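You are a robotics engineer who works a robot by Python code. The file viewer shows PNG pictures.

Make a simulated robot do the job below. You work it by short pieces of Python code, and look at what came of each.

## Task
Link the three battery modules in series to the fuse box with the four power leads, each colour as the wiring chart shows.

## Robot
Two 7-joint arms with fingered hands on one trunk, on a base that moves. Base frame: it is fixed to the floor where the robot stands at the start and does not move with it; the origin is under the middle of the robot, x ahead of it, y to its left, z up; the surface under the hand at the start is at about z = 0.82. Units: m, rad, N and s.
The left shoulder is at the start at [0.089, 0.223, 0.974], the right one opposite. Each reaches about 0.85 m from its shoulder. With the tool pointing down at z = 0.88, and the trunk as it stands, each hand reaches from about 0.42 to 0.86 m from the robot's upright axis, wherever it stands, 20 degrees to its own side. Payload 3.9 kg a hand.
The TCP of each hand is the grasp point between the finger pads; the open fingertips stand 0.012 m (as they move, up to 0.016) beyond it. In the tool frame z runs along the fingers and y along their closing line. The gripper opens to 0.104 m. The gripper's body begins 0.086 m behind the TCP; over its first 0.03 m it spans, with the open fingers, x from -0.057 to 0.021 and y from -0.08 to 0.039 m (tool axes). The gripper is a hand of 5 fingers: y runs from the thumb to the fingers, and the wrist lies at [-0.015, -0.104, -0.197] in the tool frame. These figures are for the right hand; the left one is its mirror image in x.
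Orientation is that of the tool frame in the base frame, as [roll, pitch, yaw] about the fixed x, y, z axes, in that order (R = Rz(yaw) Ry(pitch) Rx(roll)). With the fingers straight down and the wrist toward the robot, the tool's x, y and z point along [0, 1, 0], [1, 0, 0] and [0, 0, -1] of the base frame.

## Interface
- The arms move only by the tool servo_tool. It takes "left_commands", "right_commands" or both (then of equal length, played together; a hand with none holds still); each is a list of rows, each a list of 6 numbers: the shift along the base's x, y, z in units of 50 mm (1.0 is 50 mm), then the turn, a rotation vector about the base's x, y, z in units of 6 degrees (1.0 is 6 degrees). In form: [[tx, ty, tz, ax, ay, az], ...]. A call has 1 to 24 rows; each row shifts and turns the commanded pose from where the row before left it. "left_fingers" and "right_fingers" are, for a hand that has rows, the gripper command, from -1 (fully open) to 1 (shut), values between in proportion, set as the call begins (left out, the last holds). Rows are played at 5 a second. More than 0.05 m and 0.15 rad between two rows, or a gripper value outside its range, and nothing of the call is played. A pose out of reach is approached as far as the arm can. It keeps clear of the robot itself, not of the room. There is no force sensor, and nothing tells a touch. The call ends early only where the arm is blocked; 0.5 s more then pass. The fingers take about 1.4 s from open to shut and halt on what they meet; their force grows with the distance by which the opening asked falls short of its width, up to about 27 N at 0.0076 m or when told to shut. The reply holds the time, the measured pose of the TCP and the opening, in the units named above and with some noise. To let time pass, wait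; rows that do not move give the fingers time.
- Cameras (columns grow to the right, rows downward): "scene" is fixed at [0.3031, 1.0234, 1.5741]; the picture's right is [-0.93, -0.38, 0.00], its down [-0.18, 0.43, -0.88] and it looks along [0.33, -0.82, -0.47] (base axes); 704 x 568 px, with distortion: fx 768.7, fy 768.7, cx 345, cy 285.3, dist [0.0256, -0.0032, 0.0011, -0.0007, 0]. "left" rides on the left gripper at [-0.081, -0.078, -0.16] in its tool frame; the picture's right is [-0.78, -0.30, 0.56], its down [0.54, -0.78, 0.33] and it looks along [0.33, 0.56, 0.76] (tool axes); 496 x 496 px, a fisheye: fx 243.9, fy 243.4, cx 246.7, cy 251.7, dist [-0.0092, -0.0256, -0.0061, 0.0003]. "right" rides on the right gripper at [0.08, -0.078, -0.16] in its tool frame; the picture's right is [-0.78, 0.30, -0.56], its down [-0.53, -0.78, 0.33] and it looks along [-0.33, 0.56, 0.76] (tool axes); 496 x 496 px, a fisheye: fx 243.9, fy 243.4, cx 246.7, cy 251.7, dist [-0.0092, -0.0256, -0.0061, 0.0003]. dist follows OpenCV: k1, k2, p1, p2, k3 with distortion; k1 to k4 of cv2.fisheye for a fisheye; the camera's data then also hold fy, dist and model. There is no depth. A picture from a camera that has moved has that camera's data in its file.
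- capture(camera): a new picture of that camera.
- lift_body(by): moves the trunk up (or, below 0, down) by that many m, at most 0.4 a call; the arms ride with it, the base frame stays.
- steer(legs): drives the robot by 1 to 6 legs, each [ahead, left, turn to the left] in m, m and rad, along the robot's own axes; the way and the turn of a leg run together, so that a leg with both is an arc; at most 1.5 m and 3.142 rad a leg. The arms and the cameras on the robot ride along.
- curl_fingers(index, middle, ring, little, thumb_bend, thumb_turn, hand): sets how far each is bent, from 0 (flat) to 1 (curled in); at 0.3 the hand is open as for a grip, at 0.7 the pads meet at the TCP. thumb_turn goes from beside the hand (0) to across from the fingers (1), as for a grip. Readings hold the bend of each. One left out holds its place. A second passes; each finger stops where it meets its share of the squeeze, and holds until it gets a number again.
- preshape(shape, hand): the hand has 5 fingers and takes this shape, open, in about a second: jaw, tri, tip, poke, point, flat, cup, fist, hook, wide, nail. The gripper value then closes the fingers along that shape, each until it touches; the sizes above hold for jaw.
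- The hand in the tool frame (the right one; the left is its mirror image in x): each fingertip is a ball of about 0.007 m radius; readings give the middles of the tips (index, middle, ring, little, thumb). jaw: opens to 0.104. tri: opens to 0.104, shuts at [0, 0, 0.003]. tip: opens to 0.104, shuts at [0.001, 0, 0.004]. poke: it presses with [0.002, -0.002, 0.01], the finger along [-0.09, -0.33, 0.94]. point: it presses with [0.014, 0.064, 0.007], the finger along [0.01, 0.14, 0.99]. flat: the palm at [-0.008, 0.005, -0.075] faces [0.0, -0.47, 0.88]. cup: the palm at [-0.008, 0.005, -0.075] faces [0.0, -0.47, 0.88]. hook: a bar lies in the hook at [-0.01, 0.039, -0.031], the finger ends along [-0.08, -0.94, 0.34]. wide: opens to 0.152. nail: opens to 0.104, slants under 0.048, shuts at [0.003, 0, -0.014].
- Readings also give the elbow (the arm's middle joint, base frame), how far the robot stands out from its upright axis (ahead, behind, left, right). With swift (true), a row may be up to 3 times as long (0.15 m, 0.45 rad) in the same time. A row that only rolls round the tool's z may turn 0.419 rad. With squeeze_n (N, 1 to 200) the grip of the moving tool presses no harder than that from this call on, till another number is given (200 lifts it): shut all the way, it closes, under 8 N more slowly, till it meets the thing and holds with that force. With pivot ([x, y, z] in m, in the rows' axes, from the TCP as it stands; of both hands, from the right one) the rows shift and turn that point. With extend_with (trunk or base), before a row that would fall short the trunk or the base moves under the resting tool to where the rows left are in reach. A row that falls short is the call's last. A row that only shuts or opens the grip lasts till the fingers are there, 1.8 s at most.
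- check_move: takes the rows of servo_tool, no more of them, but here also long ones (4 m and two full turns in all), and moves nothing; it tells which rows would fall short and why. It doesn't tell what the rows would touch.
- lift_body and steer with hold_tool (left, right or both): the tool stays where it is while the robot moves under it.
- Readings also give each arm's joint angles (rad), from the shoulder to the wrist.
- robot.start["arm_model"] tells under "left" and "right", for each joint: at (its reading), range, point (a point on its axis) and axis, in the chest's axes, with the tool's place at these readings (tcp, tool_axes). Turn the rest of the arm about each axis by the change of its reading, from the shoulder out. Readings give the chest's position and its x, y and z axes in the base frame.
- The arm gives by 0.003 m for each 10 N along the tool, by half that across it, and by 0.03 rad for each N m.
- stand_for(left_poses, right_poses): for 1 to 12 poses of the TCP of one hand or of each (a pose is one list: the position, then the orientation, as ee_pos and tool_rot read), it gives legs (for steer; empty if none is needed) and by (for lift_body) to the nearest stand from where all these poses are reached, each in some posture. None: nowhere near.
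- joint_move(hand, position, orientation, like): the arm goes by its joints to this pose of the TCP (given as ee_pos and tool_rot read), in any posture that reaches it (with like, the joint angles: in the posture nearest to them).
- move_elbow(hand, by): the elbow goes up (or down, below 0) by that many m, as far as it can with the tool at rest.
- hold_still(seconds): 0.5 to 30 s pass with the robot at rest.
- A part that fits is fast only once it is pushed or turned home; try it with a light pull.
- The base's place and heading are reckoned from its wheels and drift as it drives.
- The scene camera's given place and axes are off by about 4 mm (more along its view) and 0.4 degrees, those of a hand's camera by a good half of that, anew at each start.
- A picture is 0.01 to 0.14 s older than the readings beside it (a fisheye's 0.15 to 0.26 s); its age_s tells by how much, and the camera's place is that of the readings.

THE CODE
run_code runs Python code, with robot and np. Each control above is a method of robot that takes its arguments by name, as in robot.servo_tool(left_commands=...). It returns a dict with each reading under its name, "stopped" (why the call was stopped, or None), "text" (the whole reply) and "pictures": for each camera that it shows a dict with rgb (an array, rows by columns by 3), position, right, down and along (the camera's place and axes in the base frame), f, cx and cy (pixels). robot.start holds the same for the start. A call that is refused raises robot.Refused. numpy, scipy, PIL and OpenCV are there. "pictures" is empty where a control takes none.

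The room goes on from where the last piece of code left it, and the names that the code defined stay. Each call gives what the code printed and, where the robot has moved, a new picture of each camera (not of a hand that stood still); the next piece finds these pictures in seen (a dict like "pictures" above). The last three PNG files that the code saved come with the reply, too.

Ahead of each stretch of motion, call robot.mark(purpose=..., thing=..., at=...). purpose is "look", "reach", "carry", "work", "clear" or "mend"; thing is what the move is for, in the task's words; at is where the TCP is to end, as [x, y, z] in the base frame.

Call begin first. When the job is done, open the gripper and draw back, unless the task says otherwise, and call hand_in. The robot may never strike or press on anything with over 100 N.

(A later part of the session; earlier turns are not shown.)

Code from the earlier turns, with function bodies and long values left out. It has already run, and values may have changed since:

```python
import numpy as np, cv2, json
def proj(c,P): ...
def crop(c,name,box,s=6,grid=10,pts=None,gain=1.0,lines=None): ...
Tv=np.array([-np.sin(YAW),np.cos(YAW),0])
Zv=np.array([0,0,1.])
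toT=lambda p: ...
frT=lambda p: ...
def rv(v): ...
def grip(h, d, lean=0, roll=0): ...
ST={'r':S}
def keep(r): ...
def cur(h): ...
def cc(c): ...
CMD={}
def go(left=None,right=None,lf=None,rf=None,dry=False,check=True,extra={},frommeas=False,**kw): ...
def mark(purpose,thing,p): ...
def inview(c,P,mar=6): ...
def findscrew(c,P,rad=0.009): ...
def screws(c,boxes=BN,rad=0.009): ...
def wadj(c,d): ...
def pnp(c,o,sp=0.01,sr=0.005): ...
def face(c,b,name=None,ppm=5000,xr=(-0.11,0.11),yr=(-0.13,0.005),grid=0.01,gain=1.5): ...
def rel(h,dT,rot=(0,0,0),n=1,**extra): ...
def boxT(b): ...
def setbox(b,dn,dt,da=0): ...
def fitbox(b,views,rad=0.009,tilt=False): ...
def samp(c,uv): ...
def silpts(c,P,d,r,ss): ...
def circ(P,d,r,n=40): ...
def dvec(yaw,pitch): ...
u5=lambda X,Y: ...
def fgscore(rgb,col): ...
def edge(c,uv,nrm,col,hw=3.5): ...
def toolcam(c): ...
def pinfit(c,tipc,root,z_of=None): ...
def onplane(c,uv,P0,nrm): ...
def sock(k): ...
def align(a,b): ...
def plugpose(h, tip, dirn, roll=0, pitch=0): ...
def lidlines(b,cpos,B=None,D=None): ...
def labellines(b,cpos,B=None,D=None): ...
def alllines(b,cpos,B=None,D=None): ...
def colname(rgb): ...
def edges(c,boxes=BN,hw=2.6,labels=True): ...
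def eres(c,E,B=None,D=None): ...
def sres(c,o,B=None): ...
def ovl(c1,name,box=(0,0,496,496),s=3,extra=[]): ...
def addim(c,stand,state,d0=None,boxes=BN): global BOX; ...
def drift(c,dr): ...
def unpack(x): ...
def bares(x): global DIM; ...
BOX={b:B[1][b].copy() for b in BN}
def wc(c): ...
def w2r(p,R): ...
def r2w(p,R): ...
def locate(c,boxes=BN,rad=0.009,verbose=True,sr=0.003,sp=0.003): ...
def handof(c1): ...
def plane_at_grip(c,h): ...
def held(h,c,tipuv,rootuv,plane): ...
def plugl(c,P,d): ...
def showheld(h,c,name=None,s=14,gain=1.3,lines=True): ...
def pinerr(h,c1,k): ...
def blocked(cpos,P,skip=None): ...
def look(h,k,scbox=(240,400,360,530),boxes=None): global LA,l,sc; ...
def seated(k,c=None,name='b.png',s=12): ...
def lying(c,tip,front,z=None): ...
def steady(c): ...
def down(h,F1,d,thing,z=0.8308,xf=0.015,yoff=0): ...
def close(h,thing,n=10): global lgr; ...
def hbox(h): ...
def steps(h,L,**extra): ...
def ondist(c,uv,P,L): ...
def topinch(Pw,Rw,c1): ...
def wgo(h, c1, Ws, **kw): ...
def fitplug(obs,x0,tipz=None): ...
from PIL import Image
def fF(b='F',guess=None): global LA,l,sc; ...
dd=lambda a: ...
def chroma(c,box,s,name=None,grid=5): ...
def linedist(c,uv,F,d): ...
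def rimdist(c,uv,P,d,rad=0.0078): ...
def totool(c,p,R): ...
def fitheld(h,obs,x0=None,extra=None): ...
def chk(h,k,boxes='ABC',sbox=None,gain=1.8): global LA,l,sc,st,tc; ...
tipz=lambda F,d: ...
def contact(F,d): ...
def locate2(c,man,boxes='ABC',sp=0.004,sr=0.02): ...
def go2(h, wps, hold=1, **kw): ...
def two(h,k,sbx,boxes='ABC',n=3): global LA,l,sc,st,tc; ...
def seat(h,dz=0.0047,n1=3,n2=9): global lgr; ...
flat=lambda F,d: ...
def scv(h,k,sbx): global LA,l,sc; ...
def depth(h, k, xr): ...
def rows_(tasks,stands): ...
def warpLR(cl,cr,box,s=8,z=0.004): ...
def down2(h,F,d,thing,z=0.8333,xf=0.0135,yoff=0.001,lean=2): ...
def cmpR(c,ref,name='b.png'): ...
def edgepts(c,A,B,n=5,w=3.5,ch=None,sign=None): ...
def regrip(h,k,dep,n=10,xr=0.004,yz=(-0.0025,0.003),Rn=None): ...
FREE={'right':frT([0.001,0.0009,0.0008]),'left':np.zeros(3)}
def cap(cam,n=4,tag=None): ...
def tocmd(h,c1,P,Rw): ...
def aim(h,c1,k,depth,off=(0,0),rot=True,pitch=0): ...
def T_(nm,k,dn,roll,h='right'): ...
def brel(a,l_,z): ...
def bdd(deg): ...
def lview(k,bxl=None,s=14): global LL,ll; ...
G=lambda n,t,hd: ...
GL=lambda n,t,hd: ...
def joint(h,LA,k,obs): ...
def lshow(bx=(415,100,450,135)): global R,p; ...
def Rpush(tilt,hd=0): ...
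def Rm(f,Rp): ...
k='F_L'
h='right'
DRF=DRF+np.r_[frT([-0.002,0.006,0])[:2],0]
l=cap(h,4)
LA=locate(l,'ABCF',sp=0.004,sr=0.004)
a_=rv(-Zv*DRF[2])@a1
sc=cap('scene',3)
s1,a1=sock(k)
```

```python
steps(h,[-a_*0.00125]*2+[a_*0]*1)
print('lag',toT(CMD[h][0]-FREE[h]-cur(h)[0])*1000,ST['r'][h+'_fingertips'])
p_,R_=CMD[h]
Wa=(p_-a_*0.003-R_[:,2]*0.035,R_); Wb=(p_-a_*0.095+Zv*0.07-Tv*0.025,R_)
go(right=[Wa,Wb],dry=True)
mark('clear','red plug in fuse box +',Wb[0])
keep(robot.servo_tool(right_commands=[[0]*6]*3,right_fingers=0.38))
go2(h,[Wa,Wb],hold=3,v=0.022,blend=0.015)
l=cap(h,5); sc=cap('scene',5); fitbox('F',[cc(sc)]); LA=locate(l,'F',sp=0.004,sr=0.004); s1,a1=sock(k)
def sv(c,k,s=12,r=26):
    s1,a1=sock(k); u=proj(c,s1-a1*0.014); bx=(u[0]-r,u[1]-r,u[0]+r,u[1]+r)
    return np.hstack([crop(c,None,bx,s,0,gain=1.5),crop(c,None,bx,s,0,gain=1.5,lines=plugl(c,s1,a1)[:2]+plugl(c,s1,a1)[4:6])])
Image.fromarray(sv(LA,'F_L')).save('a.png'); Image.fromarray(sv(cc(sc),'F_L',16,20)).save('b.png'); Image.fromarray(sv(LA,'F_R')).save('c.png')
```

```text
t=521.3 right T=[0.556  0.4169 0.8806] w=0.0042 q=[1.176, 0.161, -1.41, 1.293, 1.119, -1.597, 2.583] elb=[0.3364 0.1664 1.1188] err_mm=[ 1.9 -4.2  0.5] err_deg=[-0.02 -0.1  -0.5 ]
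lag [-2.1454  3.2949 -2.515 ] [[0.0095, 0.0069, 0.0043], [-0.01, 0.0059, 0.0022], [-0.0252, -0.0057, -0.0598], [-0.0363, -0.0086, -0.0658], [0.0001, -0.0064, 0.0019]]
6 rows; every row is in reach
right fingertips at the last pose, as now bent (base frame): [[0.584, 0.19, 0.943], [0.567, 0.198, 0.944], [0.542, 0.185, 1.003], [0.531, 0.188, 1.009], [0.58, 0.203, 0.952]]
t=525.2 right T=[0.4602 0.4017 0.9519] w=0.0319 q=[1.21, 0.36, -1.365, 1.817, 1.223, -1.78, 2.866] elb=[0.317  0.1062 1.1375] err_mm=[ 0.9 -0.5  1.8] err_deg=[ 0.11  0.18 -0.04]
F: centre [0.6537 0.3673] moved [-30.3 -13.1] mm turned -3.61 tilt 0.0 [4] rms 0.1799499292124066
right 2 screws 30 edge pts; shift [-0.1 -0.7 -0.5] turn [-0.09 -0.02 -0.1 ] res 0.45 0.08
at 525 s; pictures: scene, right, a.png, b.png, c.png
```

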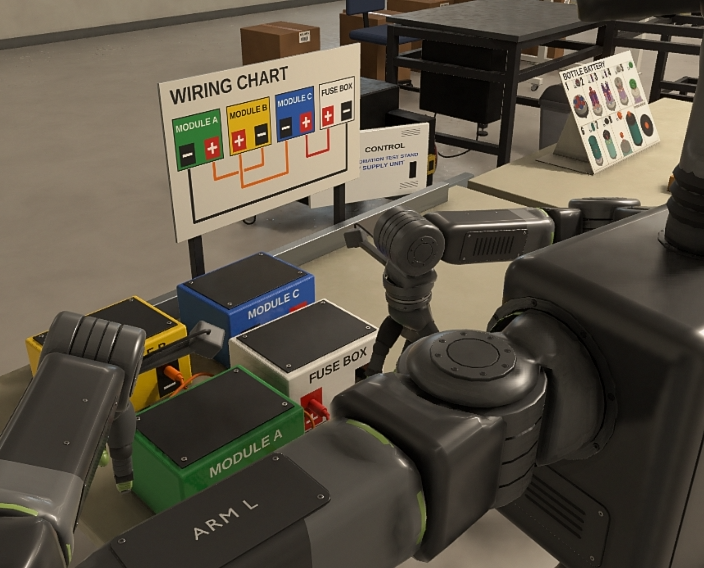

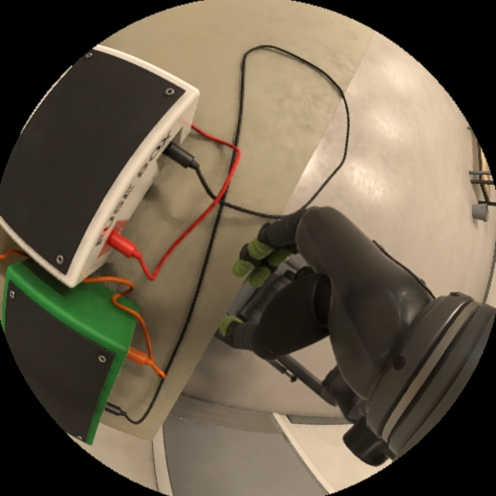

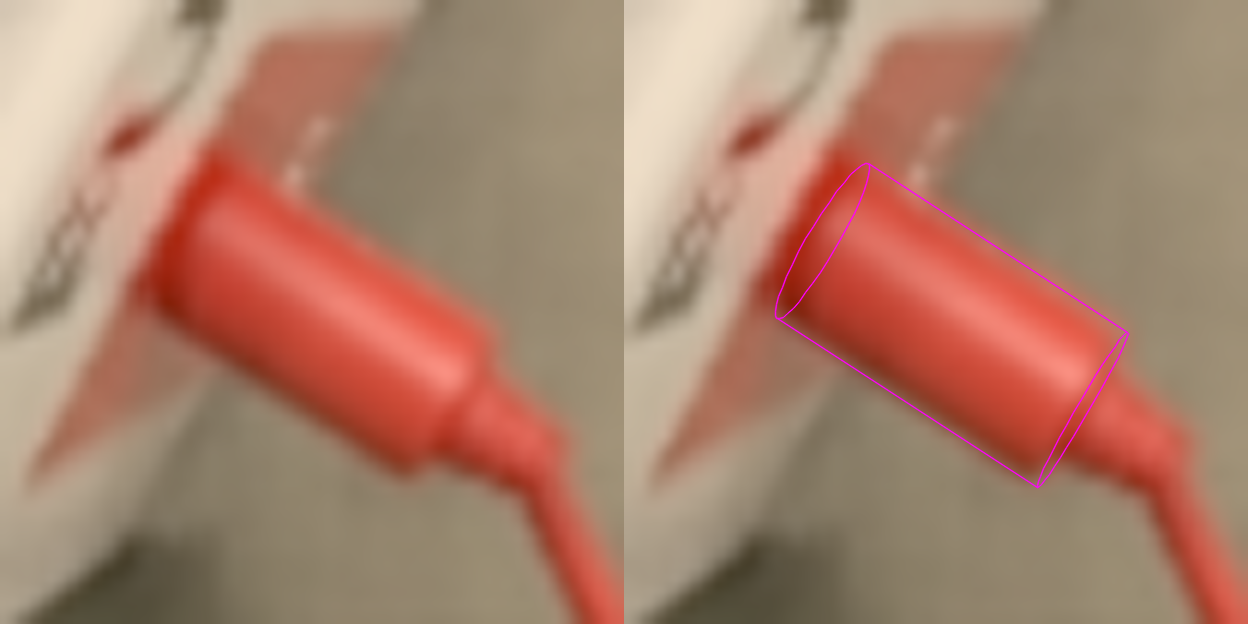

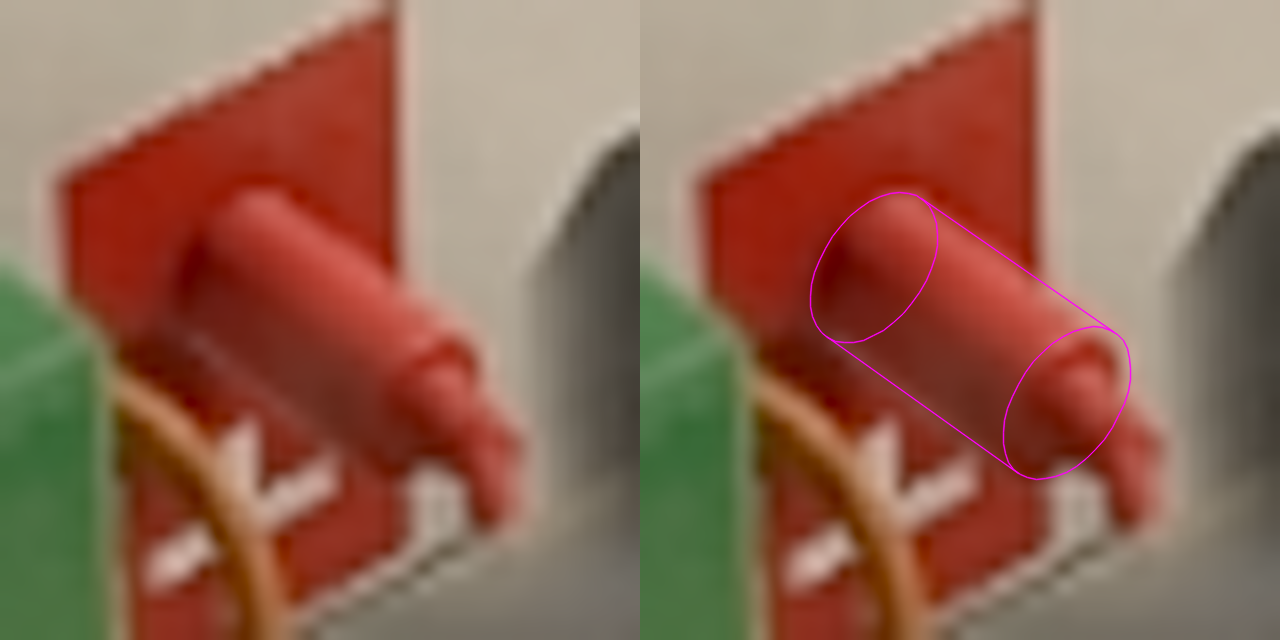

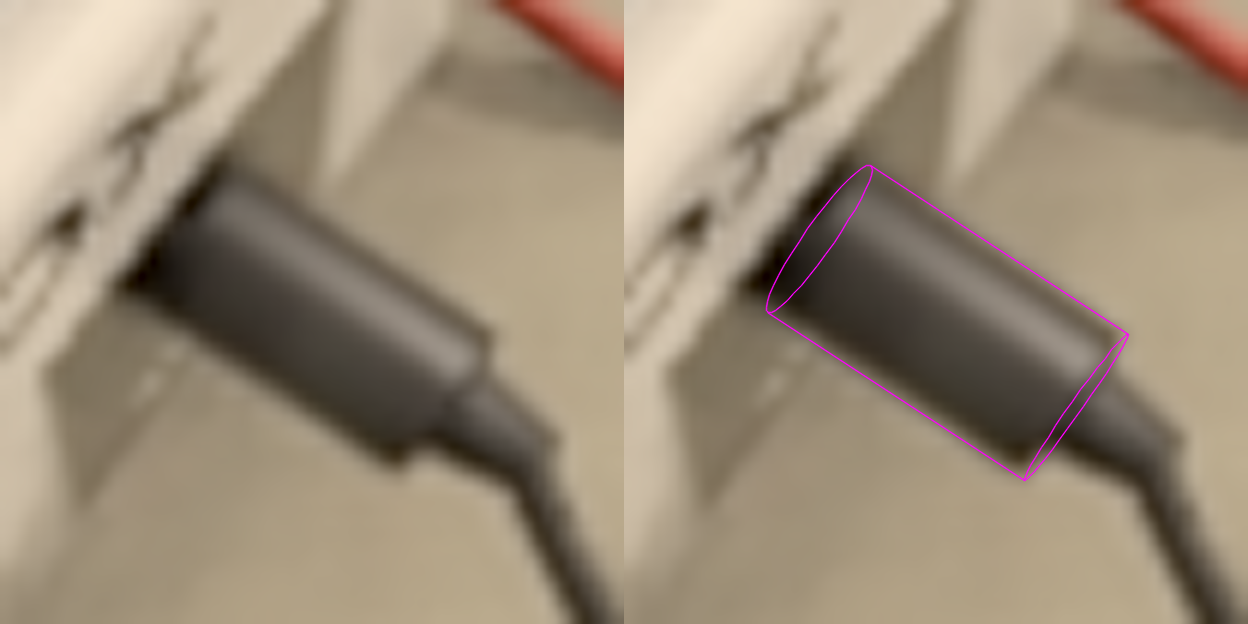

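```python
p_,R_=CMD['right']
We=(w2r(frT([0.52,0.17,1.04]),R_)[0],grip('right',dd(5),0,32))
pl_,Rl_=CMD['left']
mark('clear','hands clear of the wired modules',We[0])
go(right=[(p_+Zv*0.05-Tv*0.03,R_),We],left=[(pl_+Zv*0.02,Rl_)],lf=-1,rf=-1,v=0.035,blend=0.03)
robot.hold_still(seconds=0.5)
l=cap('right',5); ll=cap('left',5); sc=cap('scene',5)
LA=locate(l,'ABCF',rad=0.012,sp=0.005,sr=0.005); LL=locate(ll,'ABCF',sp=0.004,sr=0.004)
Image.fromarray(np.vstack([np.hstack([sv(LL,'A_L',7,22),sv(LL,'A_R',7,22)]),np.hstack([sv(LL,'B_L',7,22),sv(LL,'B_R',7,22)])])).save('a.png')
for kk in ('C_L','C_R'): print(proj(LA,sock(kk)[0]))
crop(l,'b.png',(0,150,130,340),7,20,gain=1.3,lines=sum([plugl(LA,*sock(kk))[:2]+plugl(LA,*sock(kk))[4:6] for kk in ('C_L','C_R')],[]))
keepB={b:BOX[b].copy() for b in BOX}
for b in 'ABCF': fitbox(b,[cc(sc),LL]); BOX[b]=keepB[b]
```

```text
t=528.1 left T=[0.4843 0.784  1.0566] w=0.0969 q=[1.623, 1.735, -1.569, 2.293, 1.295, -1.031, 0.572] elb=[0.151  1.0207 1.2414] err_mm=[-0.7 -1.   1.6] err_deg=[ 0.03 -0.13  0.18]
t=528.1 right T=[0.5188 0.1601 1.0402] w=0.0959 q=[1.421, 0.785, -1.276, 1.569, 1.379, -1.791, 2.049] elb=[ 0.2466 -0.0045  1.2089] err_mm=[-2.6 -2.9  0.2] err_deg=[-0.04 -0.18 -0.28]
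right 5 screws 62 edge pts; shift [-0.9 -1.4 -2.3] turn [ 0.39  0.03 -0.01] res 0.45 0.11
left 10 screws 113 edge pts; shift [ 0.7 -3.1  0.2] turn [-0.    0.09  0.07] res 0.52 0.1
[ 10.4655 258.9418]
[ 35.826  201.6295]
A: centre [0.5969 0.5938] moved [-41.7  -0.5] mm turned -1.87 tilt 0.0 [4, 4] rms 0.08446469787133688
B: centre [0.8866 0.5826] moved [-1.4  0.4] mm turned 0.48 tilt 0.0 [1, 3] rms 0.1937812652409582
C: centre [0.868  0.3155] moved [ 0.6 -0.5] mm turned -0.13 tilt 0.0 [4, 1] rms 0.1342358491130203
F: centre [0.6537 0.3673] moved [-30.3 -13.2] mm turned -3.56 tilt 0.0 [4, 2] rms 0.12555413860000572
at 533 s; pictures: scene, right, left, a.png, b.png
```

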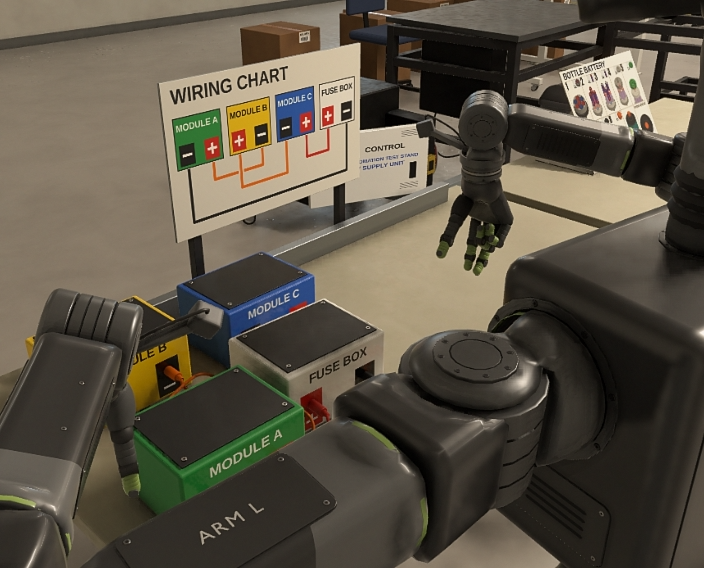

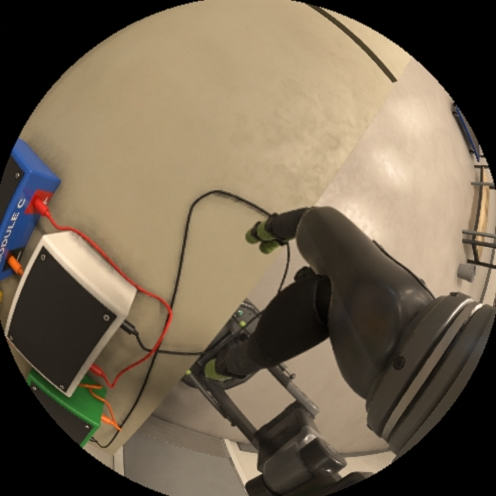

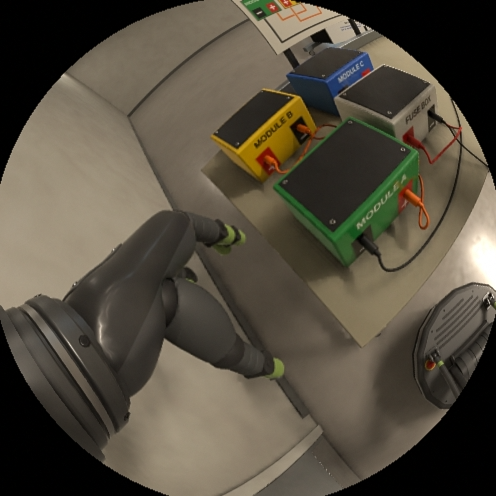

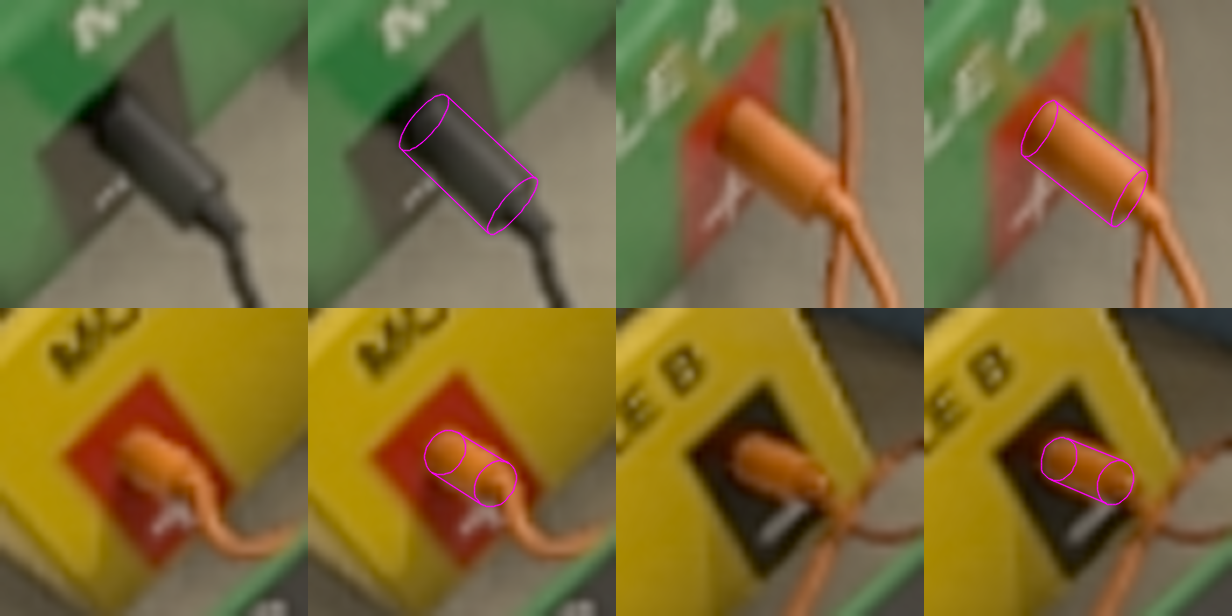

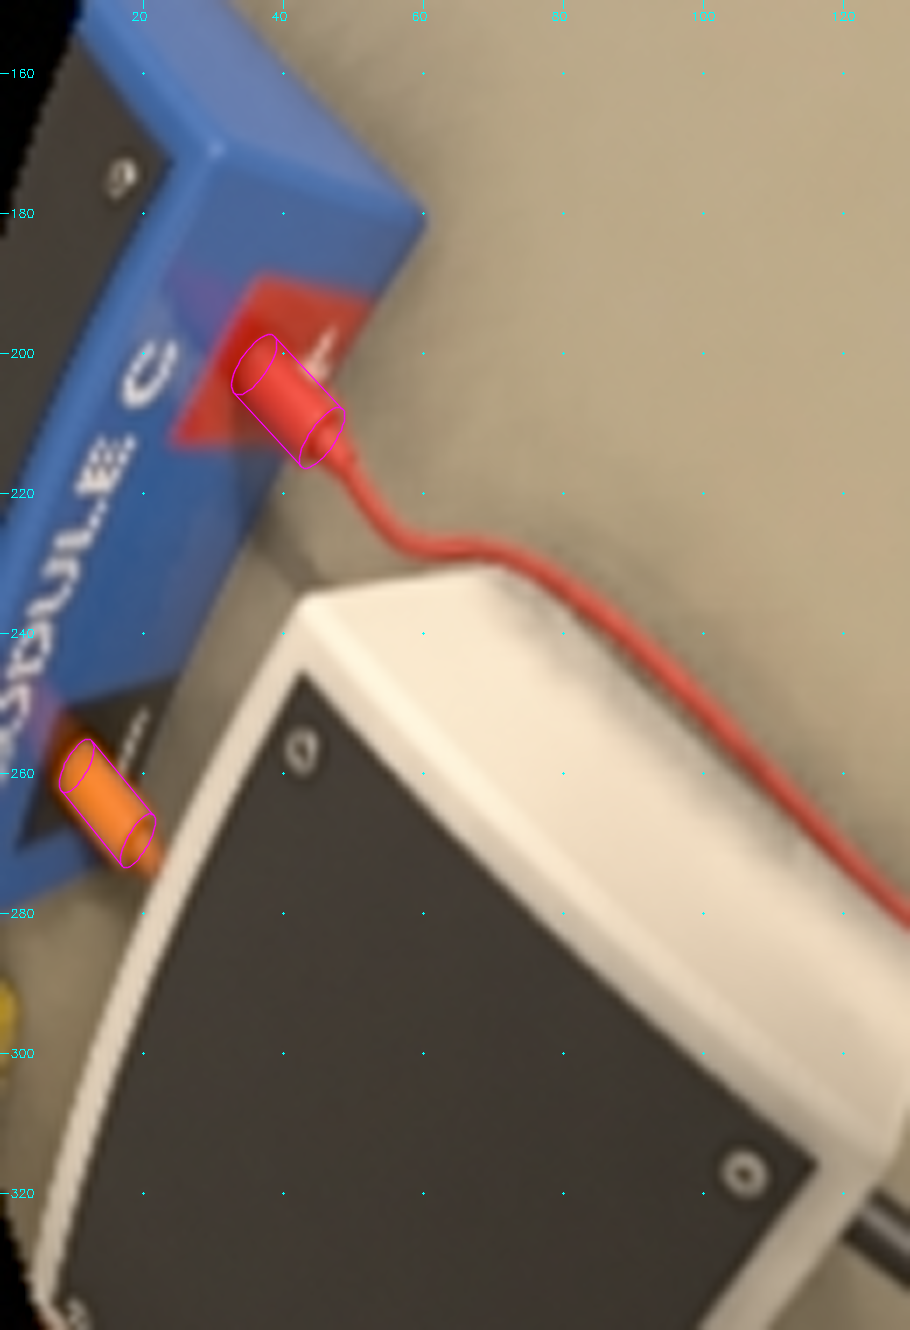

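Request:
hand_in()

```text
Handed in.
```

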